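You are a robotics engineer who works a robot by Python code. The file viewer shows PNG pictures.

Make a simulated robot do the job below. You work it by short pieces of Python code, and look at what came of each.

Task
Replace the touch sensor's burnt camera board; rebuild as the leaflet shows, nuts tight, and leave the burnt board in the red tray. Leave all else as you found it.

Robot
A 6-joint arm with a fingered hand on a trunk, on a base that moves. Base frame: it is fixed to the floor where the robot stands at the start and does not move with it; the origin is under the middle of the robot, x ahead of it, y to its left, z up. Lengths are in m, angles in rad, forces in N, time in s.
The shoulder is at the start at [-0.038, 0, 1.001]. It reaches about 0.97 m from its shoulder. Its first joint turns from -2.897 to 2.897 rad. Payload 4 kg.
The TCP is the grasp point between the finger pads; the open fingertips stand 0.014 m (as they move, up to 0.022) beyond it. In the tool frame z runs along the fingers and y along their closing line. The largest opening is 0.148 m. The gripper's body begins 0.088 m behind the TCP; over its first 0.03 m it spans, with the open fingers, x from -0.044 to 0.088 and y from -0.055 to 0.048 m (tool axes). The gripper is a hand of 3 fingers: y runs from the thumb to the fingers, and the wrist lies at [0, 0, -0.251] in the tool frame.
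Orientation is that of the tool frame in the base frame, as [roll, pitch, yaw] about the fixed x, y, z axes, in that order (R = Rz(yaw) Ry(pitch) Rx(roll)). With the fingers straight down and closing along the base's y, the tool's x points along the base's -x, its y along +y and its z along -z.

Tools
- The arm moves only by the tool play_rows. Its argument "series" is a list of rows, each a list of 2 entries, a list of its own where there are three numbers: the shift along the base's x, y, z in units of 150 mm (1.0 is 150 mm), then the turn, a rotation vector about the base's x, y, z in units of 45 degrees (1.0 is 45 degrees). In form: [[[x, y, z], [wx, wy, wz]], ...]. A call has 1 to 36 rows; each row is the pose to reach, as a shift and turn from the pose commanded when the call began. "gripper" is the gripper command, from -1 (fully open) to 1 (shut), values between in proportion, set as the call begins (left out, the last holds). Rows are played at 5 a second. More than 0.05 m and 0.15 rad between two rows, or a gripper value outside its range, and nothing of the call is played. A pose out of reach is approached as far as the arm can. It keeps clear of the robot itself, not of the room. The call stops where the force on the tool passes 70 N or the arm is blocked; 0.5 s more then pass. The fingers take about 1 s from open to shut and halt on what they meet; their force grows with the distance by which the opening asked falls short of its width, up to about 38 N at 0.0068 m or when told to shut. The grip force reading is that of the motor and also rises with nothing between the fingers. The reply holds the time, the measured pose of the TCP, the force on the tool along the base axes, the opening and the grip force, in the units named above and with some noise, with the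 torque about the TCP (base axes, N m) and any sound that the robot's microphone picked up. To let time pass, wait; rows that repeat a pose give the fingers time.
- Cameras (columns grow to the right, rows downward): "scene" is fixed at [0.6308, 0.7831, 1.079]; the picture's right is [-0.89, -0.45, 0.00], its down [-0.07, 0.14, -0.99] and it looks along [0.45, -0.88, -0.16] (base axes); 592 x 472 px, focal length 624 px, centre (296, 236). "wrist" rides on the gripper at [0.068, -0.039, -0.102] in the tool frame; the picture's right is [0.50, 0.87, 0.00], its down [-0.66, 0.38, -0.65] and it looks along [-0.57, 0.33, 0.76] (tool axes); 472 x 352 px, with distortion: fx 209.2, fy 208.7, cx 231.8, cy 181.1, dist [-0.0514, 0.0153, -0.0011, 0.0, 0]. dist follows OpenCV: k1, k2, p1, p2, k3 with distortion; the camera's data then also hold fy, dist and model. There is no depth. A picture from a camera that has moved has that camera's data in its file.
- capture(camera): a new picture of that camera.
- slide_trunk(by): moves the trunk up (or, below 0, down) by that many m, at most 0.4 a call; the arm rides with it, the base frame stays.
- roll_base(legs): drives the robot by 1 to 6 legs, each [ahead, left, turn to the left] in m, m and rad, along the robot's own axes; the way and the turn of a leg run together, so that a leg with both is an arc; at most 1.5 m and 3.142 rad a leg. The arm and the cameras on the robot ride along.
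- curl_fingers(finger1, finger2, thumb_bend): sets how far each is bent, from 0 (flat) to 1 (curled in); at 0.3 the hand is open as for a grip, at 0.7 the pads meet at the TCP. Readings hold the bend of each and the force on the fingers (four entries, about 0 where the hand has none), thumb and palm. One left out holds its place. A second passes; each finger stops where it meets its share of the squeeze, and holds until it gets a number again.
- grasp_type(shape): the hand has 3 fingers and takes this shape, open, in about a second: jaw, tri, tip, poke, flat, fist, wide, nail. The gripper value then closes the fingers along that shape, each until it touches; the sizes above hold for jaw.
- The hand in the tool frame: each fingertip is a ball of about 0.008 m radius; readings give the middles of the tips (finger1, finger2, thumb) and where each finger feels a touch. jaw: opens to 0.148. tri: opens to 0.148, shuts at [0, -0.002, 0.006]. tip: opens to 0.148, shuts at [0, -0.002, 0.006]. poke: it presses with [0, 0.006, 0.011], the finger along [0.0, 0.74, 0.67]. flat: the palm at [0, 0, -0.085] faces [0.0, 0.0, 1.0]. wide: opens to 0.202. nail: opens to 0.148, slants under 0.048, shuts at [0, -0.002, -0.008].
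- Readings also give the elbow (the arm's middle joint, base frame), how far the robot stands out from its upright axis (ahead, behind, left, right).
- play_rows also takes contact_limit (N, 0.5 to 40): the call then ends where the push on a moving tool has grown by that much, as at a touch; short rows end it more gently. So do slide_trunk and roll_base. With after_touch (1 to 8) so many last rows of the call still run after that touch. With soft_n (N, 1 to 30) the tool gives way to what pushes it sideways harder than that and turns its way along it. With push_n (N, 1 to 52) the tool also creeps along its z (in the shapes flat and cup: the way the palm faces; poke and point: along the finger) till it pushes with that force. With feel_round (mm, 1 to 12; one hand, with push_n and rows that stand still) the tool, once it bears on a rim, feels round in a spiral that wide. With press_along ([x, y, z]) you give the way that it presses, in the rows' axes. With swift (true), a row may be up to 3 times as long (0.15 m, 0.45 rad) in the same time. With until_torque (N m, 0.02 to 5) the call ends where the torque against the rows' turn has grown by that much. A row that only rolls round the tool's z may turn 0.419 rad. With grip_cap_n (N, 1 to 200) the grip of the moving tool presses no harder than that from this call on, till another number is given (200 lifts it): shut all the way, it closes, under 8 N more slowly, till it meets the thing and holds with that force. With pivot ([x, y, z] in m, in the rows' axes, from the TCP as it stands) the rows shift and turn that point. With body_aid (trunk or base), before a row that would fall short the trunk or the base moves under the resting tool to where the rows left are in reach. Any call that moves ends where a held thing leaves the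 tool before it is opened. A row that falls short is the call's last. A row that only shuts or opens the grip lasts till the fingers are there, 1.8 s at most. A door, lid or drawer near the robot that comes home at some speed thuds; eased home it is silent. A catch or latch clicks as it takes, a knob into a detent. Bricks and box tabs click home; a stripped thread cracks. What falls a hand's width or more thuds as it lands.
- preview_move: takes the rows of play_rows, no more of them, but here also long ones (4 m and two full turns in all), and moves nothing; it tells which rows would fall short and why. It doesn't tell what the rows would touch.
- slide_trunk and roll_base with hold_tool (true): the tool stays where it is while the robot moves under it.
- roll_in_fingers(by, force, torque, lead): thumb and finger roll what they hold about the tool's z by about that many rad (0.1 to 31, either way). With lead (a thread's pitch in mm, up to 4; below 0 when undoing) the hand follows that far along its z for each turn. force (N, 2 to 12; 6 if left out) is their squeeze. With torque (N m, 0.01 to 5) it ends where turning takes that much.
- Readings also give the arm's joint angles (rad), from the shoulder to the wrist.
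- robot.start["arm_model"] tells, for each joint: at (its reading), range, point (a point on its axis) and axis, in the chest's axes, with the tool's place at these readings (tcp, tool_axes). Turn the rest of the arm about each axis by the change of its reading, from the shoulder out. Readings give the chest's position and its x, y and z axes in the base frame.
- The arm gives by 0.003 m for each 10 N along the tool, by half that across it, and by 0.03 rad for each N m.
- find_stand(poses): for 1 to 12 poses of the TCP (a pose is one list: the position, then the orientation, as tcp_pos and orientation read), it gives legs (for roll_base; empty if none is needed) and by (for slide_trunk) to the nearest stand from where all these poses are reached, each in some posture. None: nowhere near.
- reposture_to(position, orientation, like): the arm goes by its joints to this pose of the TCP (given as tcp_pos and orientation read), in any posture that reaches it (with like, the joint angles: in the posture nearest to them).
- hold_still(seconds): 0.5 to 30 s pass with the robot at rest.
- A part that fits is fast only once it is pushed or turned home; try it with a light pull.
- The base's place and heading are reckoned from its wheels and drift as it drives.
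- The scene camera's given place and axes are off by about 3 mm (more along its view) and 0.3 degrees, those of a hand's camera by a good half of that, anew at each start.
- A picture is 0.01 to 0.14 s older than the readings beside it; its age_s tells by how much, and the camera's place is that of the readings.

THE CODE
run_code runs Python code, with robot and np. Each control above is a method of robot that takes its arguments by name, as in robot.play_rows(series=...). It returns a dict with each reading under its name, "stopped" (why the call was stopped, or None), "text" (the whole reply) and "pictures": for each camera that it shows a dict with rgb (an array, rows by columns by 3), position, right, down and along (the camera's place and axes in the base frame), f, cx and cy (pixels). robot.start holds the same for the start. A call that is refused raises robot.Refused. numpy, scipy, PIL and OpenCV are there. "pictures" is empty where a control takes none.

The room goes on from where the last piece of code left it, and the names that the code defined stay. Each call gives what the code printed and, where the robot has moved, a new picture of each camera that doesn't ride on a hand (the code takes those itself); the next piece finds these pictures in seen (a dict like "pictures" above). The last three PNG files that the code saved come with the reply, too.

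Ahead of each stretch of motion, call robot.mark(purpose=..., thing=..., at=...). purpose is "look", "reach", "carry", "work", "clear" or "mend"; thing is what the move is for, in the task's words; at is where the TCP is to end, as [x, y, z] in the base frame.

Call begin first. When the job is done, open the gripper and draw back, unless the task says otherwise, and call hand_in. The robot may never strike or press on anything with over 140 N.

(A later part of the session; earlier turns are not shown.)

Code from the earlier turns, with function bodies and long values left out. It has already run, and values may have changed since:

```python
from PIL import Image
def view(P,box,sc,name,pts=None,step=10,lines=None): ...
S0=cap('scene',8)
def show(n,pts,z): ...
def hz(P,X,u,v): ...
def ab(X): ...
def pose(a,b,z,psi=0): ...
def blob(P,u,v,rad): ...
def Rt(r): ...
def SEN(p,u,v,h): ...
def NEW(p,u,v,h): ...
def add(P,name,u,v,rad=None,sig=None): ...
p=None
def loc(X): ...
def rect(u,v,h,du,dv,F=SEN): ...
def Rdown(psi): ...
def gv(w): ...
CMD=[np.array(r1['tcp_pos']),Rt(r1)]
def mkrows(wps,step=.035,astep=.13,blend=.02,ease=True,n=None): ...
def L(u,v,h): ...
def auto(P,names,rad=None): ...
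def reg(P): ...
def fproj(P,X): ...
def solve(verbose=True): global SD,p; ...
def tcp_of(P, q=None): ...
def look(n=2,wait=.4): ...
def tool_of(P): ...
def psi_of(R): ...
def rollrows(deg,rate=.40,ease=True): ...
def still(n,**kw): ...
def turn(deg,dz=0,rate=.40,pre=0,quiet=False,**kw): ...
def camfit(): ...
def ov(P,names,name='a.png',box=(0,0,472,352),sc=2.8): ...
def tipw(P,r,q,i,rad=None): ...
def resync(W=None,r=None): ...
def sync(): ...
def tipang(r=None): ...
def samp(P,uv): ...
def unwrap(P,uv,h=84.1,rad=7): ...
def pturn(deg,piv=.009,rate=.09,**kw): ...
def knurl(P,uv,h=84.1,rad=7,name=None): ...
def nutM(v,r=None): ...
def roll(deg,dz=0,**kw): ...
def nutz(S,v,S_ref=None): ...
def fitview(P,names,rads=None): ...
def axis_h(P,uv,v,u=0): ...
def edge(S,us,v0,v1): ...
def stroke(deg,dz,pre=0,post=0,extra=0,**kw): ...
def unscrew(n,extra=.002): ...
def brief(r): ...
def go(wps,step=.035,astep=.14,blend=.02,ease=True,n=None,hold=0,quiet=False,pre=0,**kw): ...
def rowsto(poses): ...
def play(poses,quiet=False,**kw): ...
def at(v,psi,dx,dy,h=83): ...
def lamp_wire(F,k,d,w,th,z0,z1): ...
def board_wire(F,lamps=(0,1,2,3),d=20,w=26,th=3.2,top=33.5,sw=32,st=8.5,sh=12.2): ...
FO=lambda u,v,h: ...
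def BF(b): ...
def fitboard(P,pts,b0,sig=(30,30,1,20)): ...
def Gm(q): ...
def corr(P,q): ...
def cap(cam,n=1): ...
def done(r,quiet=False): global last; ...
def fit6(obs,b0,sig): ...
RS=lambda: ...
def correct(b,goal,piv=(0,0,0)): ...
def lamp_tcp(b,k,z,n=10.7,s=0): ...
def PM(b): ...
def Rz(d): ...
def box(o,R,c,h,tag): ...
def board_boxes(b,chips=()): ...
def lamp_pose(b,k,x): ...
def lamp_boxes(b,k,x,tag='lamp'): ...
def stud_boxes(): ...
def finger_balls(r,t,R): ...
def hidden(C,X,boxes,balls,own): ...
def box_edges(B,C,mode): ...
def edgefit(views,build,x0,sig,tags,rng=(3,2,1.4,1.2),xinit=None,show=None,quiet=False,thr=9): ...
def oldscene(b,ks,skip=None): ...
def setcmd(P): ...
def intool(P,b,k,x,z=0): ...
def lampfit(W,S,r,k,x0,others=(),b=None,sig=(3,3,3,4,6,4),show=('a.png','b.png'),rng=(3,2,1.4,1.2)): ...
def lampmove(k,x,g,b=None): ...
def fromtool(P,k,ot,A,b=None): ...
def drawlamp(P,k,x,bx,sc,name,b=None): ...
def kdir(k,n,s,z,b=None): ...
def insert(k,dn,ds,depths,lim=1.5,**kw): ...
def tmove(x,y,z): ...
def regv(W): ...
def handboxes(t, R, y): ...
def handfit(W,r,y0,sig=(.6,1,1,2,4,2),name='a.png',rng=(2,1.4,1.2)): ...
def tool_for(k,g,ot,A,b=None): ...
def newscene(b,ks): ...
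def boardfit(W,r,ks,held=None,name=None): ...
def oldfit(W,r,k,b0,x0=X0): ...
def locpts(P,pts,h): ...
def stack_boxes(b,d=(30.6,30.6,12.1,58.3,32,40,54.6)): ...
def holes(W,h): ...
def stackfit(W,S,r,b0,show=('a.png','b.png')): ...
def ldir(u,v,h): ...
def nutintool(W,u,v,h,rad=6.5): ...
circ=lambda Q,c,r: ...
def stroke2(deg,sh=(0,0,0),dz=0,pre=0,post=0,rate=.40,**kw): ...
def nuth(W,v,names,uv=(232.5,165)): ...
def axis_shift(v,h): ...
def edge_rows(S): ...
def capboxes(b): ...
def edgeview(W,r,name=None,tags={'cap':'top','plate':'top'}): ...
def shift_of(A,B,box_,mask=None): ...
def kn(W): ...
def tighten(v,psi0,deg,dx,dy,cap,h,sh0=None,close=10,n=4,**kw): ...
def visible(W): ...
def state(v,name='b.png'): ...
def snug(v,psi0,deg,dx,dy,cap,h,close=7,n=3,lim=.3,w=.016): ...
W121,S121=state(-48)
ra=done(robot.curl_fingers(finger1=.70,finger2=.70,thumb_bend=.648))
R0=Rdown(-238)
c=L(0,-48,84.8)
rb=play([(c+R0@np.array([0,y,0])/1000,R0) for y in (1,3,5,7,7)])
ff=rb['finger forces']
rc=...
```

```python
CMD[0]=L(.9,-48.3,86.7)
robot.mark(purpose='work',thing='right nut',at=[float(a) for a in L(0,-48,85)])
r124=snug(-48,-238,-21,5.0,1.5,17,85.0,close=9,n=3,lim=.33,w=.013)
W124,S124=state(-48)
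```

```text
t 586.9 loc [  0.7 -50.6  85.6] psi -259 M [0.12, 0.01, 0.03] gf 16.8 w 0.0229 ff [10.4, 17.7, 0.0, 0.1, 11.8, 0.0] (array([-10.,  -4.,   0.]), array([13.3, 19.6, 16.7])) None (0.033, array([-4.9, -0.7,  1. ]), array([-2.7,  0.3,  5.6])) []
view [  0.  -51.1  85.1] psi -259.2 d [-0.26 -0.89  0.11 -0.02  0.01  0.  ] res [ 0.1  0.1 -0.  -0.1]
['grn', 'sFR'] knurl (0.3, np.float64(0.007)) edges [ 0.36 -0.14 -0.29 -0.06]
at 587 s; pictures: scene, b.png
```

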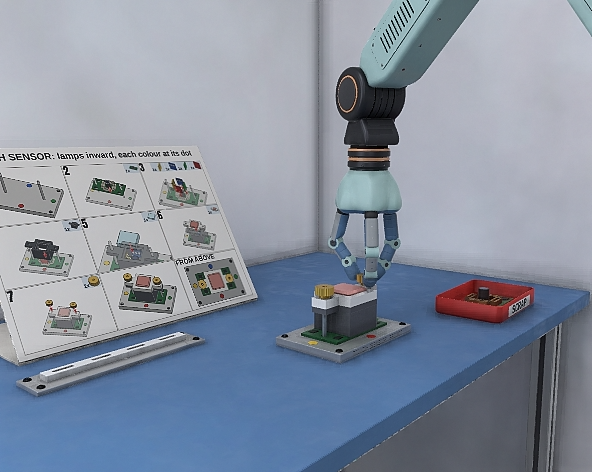

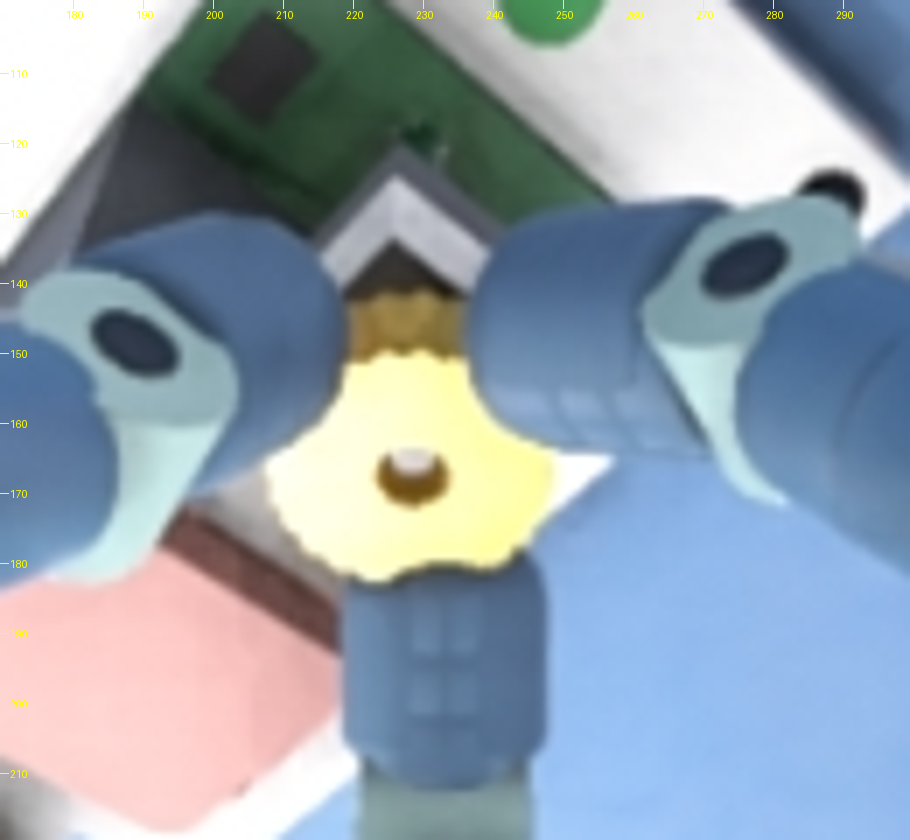

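```python
robot.mark(purpose='reach',thing='left nut',at=[float(a) for a in L(0,48,85)])
wps=[(L(0,-48.5,88),Rdown(-259)),(L(0,-48,104),Rdown(-255)),(L(0,0,107),Rdown(-232)),(L(0,48,104),Rdown(-210)),(L(0,48,85.3),Rdown(-208))]
r125=go(wps,step=.022,blend=.012,pre=1,gripper=gv(.034),grip_cap_n=10.5)
W125,S125=state(48)
print('right',shift_of(S0,S125,(354,269,377,280)),shift_of(S0,S125,(354,269,377,287)))
view(S125,(295,255,395,345),9,'a.png')
```

```text
t 590.3 loc [ 3.5 47.5 84.9] psi -208.0 tilt [ 0.56 -0.23] F [-0.1, 0.3, 0.1]  M [0.0, 0.05, 0.02] w 0.0352 gf 0.1 ff [0.0, 0.0, 0.0] stop None
    bend: [0.61, 0.61, 0.6]
    fingertips: [[0.0208, 0.0123, 0.0063], [-0.022, 0.0116, 0.006], [0.0007, -0.0238, 0.005]]
view [ 3.  48.2 85. ] psi -208.0 d [ 0.03 -0.16  0.45 -0.01  0.   -0.02] res [-0.  -0.8 -0.   0.1  0.1  0.6]
['blue', 'sFL', 'sFR'] knurl (8.6, np.float64(0.014)) edges [ 0.22 -0.31 -0.35 -0.07]
right [0.17 0.11 1.11 1.01] [0.05 0.15 1.13 0.28]
at 590 s; pictures: scene, b.png, a.png
```

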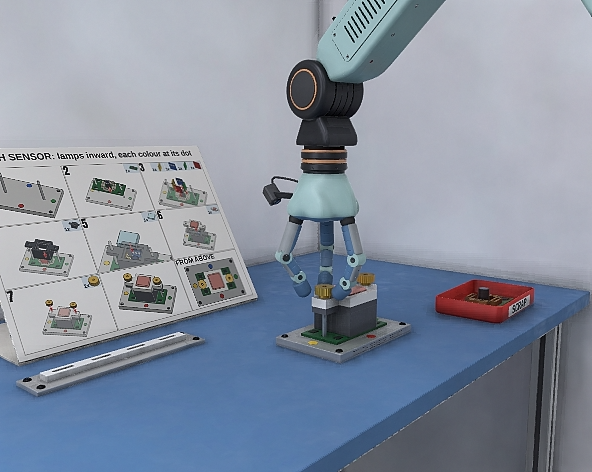

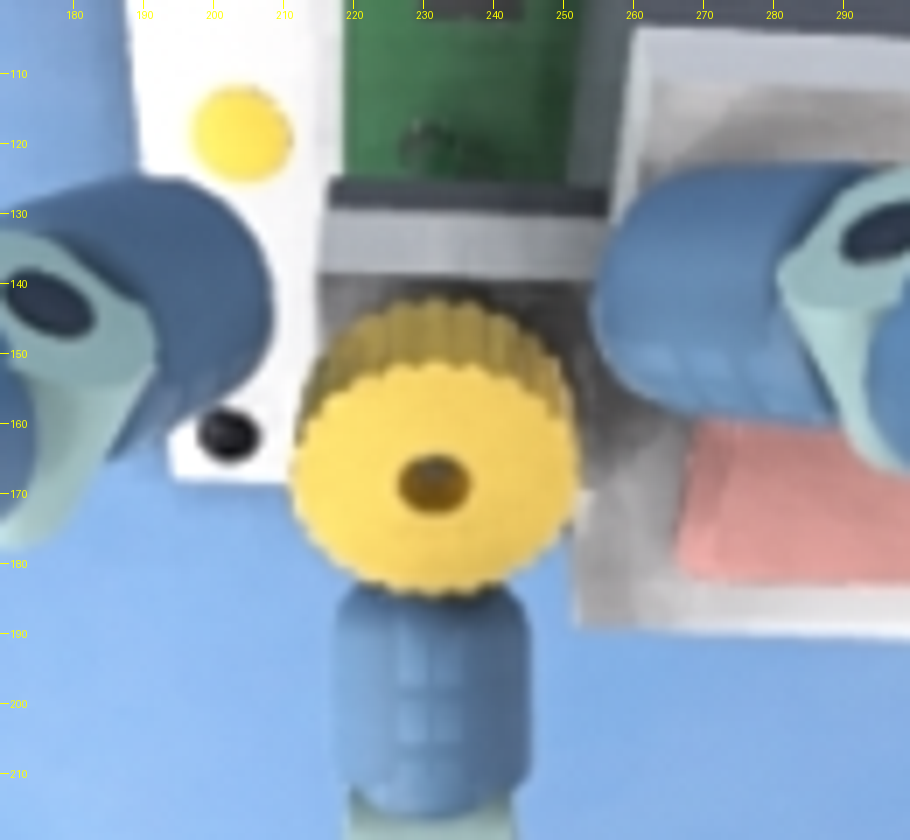

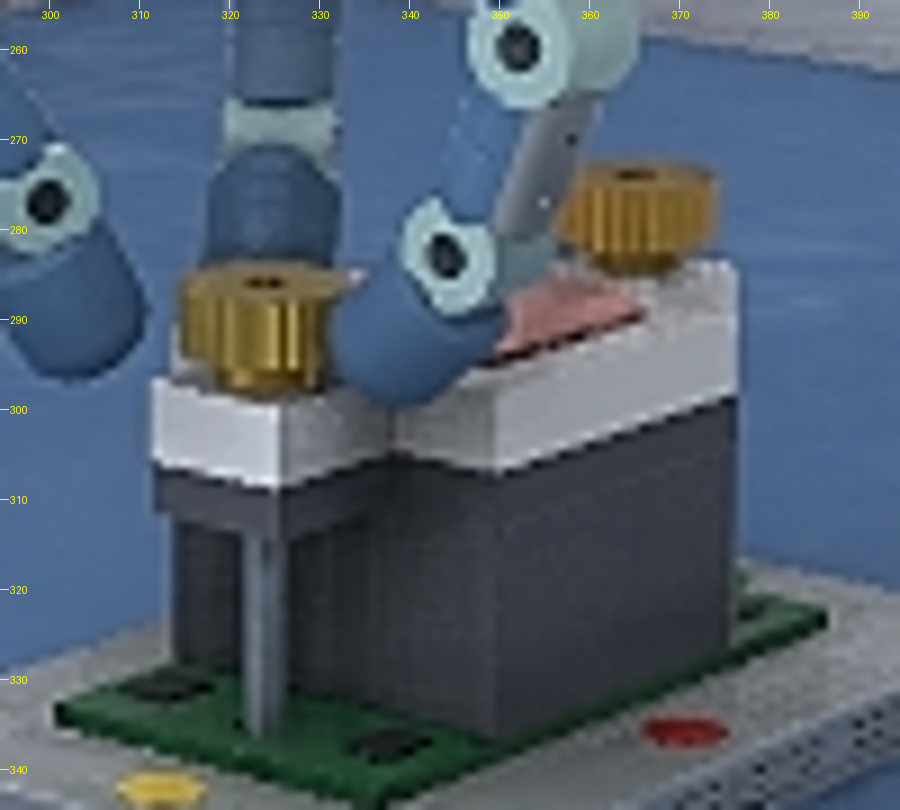

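```python
robot.mark(purpose='work',thing='left nut',at=[float(a) for a in L(0,48,85)])
r126=stroke2(-44,sh=(-2.4,0,0),pre=7,rate=.12,gripper=1,grip_cap_n=10.5,until_torque=.3)
print(nutM(48))
W126,S126=state(48)
```

```text
t 594.0 loc [ 0.4 47.2 85.4] psi -250 F [-2.6, -0.4, 0.5] Mz 0.22 w 0.0213 gf 10.5 ff [7.3, 11.5, 0.0, 0.1] tipz [0.0046, 0.0048, 0.0052] (array([ 12., -17.,   1.]), array([15.6, 17.3, 18.3])) q6 2.644 stopped in row 15: the torque grew by the amount asked; the commanded pose is now the measured one []
(0.218, array([ 0.1,  2.6, -0.5]), array([-0.9,  0.1,  5.4]))
view [-0.3 47.5 84.5] psi -249.6 d [ 0.69 -0.06  0.27  0.   -0.01  0.02] res [-0.1 -0.2  0.1  0.3]
['blue', 'sFL'] knurl (10.6, np.float64(0.01)) edges [ 0.36 -0.12 -0.31 -0.06]
at 594 s; pictures: scene, b.png
```

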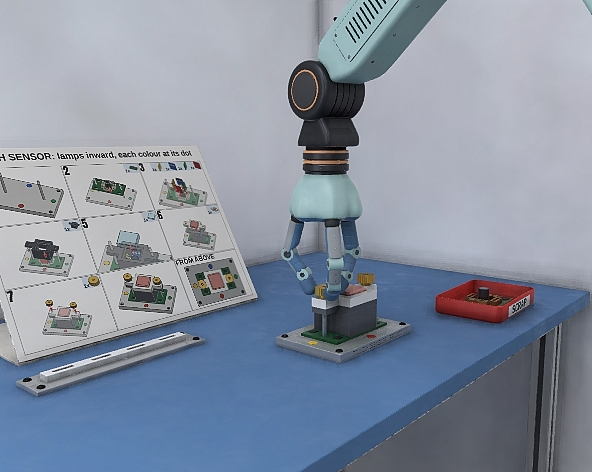

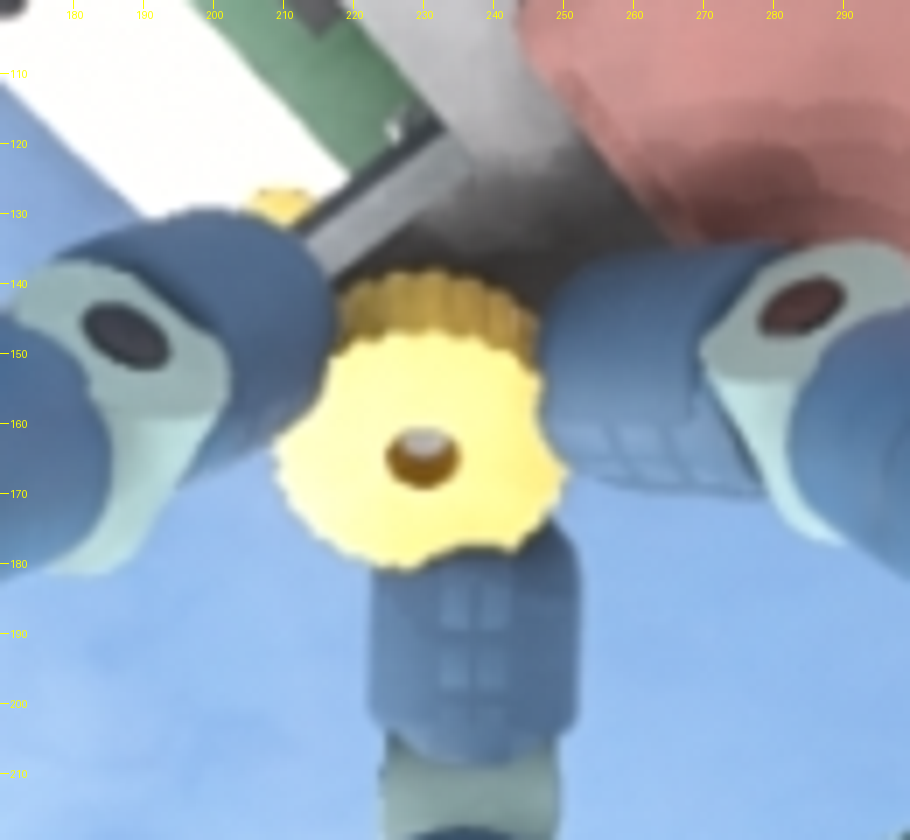

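```python
robot.mark(purpose='reach',thing='right nut',at=[float(a) for a in L(0,-48,85)])
CMD[0]=L(-.3,47.5,84.6); CMD[1]=Rdown(-249.6)
wps=[(L(0,47.7,88),Rdown(-249.6)),(L(0,48,104),Rdown(-247)),(L(0,0,107),Rdown(-228)),(L(0,-48,104),Rdown(-210)),(L(0,-48,85.3),Rdown(-208))]
r127=go(wps,step=.022,blend=.012,pre=2,gripper=gv(.034))
W127,S127=state(-48)
t,R=tool_of(W127); l=loc(t)
Q=corr(W127,p)
print('left',shift_of(S0,S127,(312,280,334,292)),shift_of(S0,S127,(312,280,334,299)))
if np.hypot(l[0],l[1]+48)<4:
    robot.mark(purpose='work',thing='right nut',at=[float(a) for a in L(0,-48,85)])
    r128=stroke2(-58,sh=(-.8*l[0],-.8*(l[1]+48),.8*(84.8-l[2])),pre=7,rate=.12,gripper=1,grip_cap_n=10.5,until_torque=.3)
    print(nutM(-48))
    W128,S128=state(-48)
```

```text
t 597.1 loc [  0.9 -46.1  85.9] psi -208.5 tilt [ 0.44 -0.28] F [0.6, -0.2, 1.5]  M [0.0, -0.03, 0.0] w 0.0354 gf 0.0 ff [0.0, 0.0, 0.1] stop None
    bend: [0.61, 0.61, 0.6]
    fingertips: [[0.0221, 0.0133, 0.0066], [-0.0214, 0.0129, 0.0049], [-0.0001, -0.0254, 0.0051]]
view [  0.8 -45.9  85.9] psi -208.6 d [ 0.39 -0.4  -0.14 -0.01 -0.01 -0.  ] res [-0.1 -2.5  0.1  0.3  0.1  0.3]
['blue', 'sFL', 'sFR'] knurl (13.9, np.float64(0.014)) edges [ 0.4  -0.05 -0.07  0.  ]
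left [-0.13  0.28  0.99 -2.21] [-0.12  0.26  1.   -1.89]
t 601.8 loc [  0.  -48.6  85.6] psi -249 F [-1.3, -0.3, 0.8] Mz 0.21 w 0.021 gf 10.6 ff [6.5, 11.8, 0.0, 0.0] tipz [0.0053, 0.0049, 0.0065] (array([13., -9.,  0.]), array([16.6, 17. , 18.1])) q6 2.402 stopped in row 15: the torque grew by the amount asked; the commanded pose is now the measured one []
(0.209, array([ 0.1,  1.3, -0.8]), array([-0.7, -0.2,  5.6]))
view [ -0.9 -48.8  84.6] psi -249.1 d [-0.14 -2.63 -0.42 -0.03  0.    0.  ] res [ 0.1 -0.1  0.1  0.  -0.  -0. ]
['blue', 'grn', 'sFR'] knurl (7.9, np.float64(0.007)) edges [ 0.36 -0.14 -0.29 -0.06]
at 602 s; pictures: scene, b.png
```

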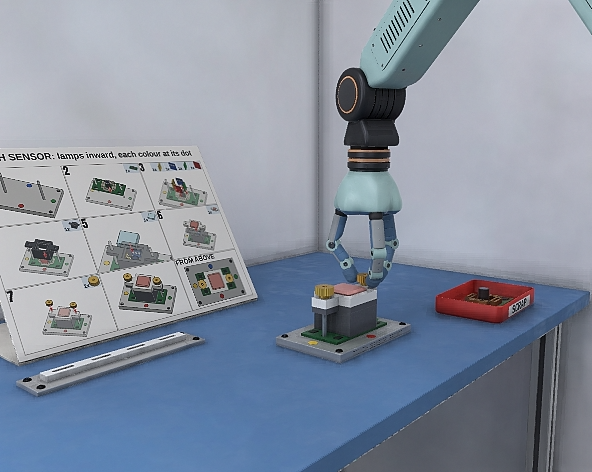

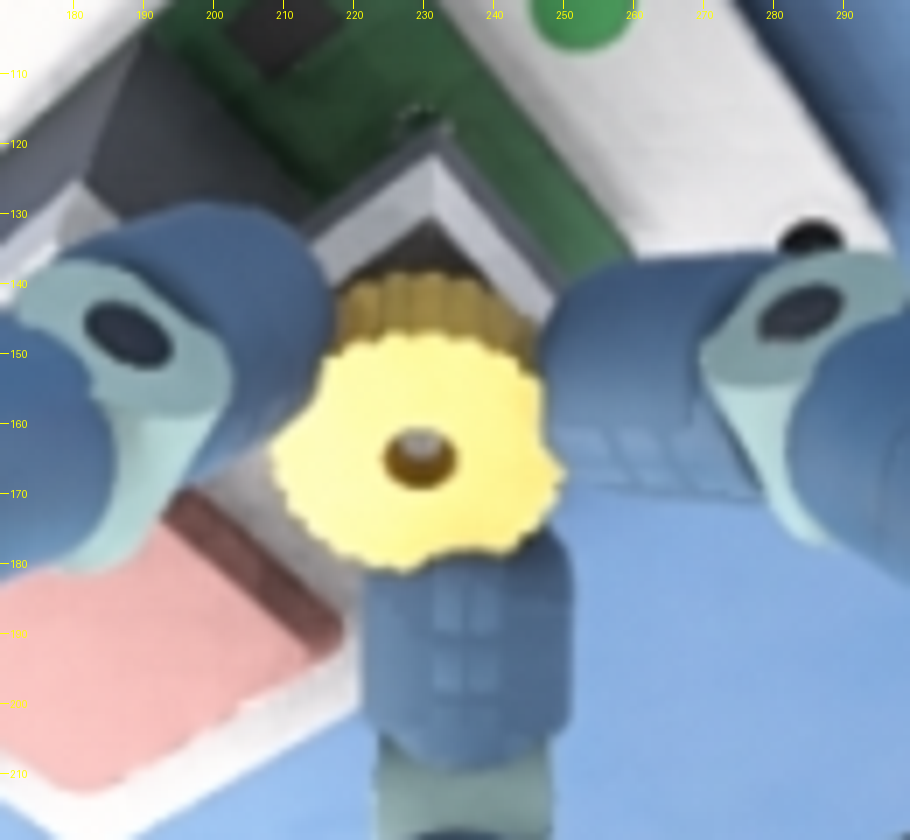

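```python
robot.mark(purpose='clear',thing='touch sensor',at=[float(a) for a in L(-90,-120,200)])
CMD[0]=L(-.7,-48.6,84.8); CMD[1]=Rdown(-249)
r129=go([(L(-.3,-48.3,90),Rdown(-249)),(L(0,-48,116),Rdown(-249))],pre=2,step=.02,gripper=gv(.04),grip_cap_n=200)
r130=go([(L(-30,-70,165),Rdown(-235)),(L(-90,-120,200),Rdown(-205))],gripper=-1)
W130,S130=look(4)
view(W130,(0,0,472,352),2,'b.png',step=0)
Image.fromarray(np.vstack([np.array(Image.fromarray(S['rgb']).crop((260,250,550,380)).resize((1160,520),Image.BICUBIC)) for S in (S0,S130)])).save('a.png')
d=np.clip(128+2*(S130['rgb'].astype(int)-S0['rgb'].astype(int)),0,255).astype(np.uint8); view(d,(0,100,592,472),1.8,'c.png',step=0)
print('left',shift_of(S0,S130,(312,280,334,292)),'right',shift_of(S0,S130,(354,269,377,280)),(edge_rows(S130)-edge_rows(S0)).round(2))
```

```text
t 603.7 loc [  2.3 -48.6 116.1] psi -249.5 tilt [ 0.41 -0.3 ] F [-0.2, 0.6, -0.5]  M [0.01, 0.03, -0.02] w 0.0387 gf 0.1 ff [0.0, 0.0, 0.1] stop None
    bend: [0.6, 0.59, 0.6]
    fingertips: [[0.0237, 0.0145, 0.0061], [-0.0247, 0.0151, 0.0066], [0.0, -0.0285, 0.0054]]
t 605.6 loc [ -88.  -119.7  197.7] psi -205.6 tilt [1.08 0.04] F [-0.2, -0.9, 0.0]  M [0.04, -0.02, -0.03] w 0.1477 gf 0.1 ff [0.1, 0.0, 0.0] stop None
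    bend: [0.3, 0.3, 0.3]
    fingertips: [[0.07, 0.0415, 0.006], [-0.0708, 0.0408, 0.0058], [0.0004, -0.082, 0.0062]]
left [-0.12  0.1   0.99 -2.24] right [ 0.03  0.05  1.01 -0.32] [ 0.11 -0.27 -0.13 -0.  ]
at 606 s; pictures: scene, b.png, a.png, c.png
```

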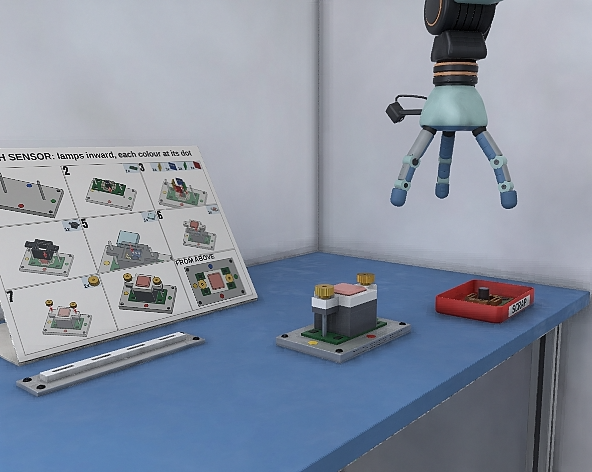

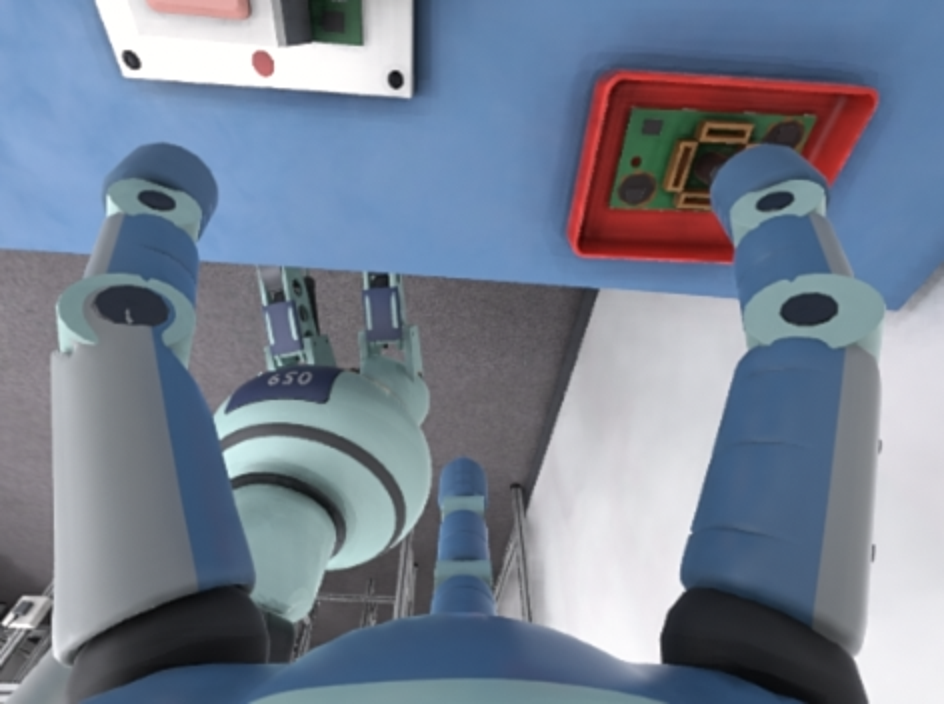

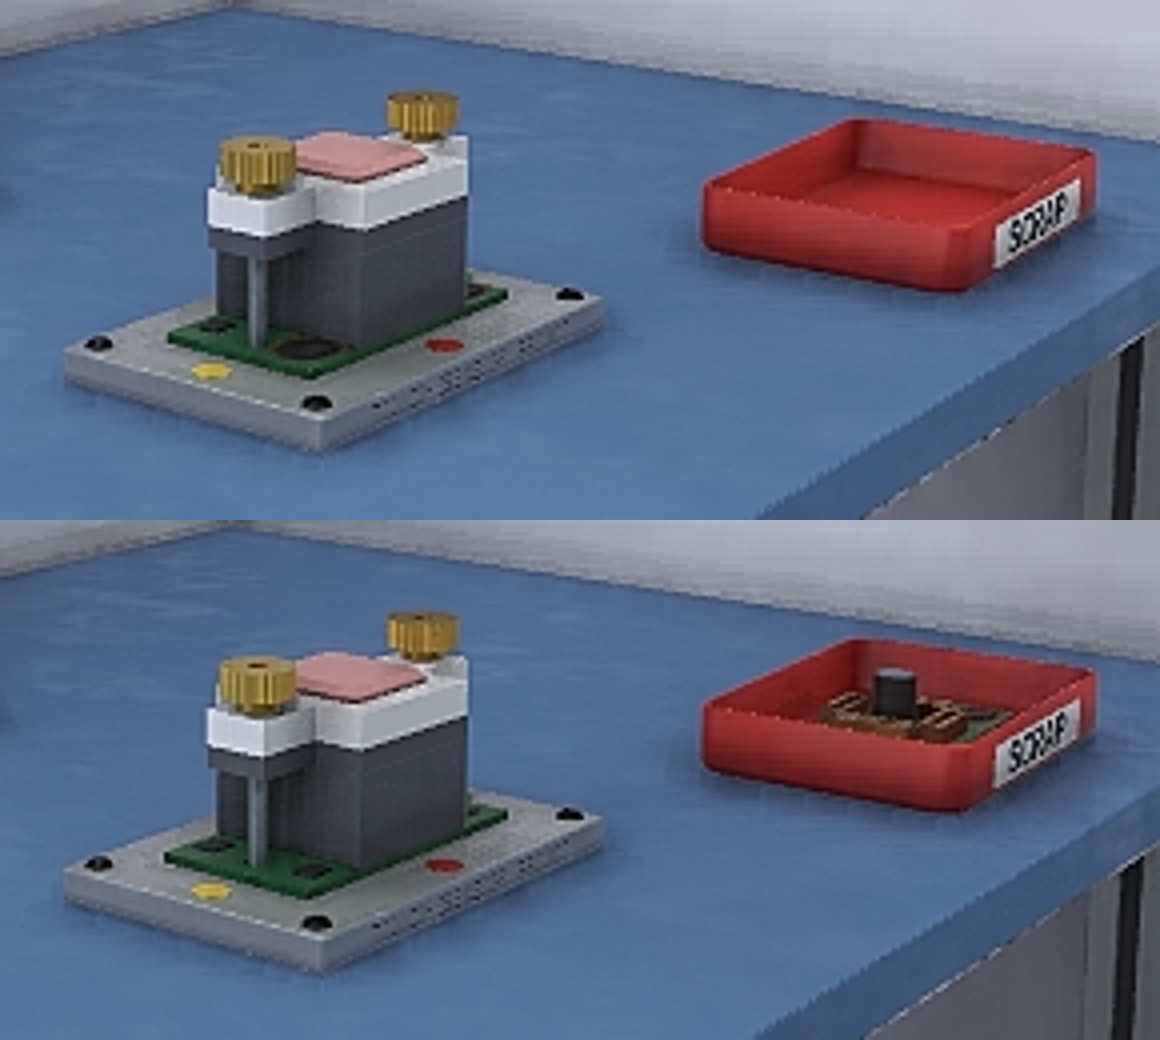

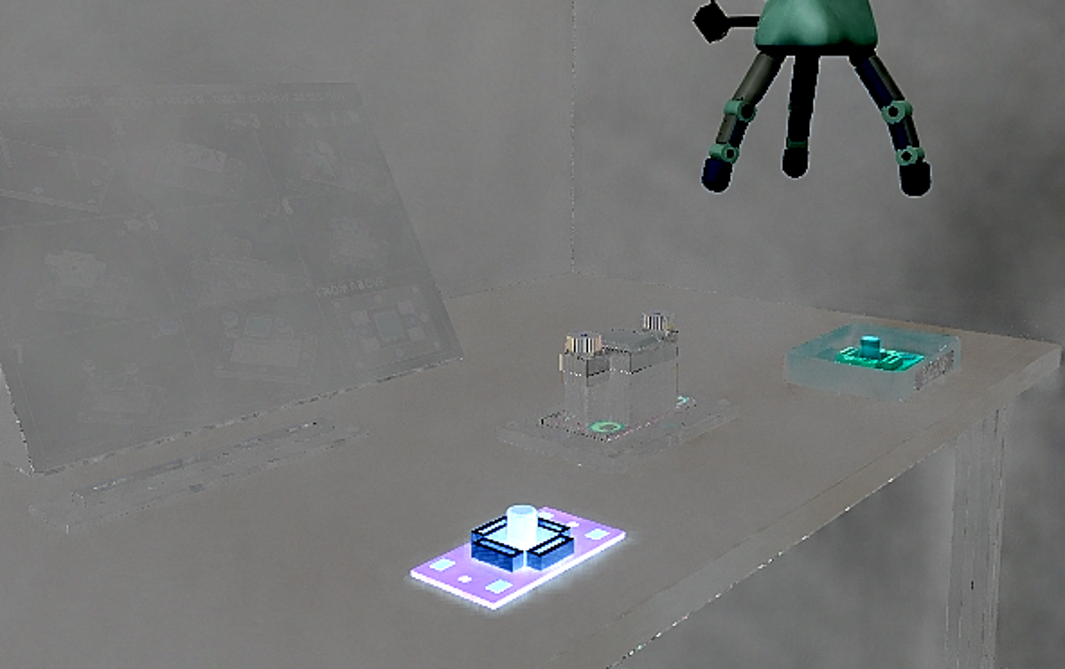

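Request:
hand_in()

```text
Handed in.
```

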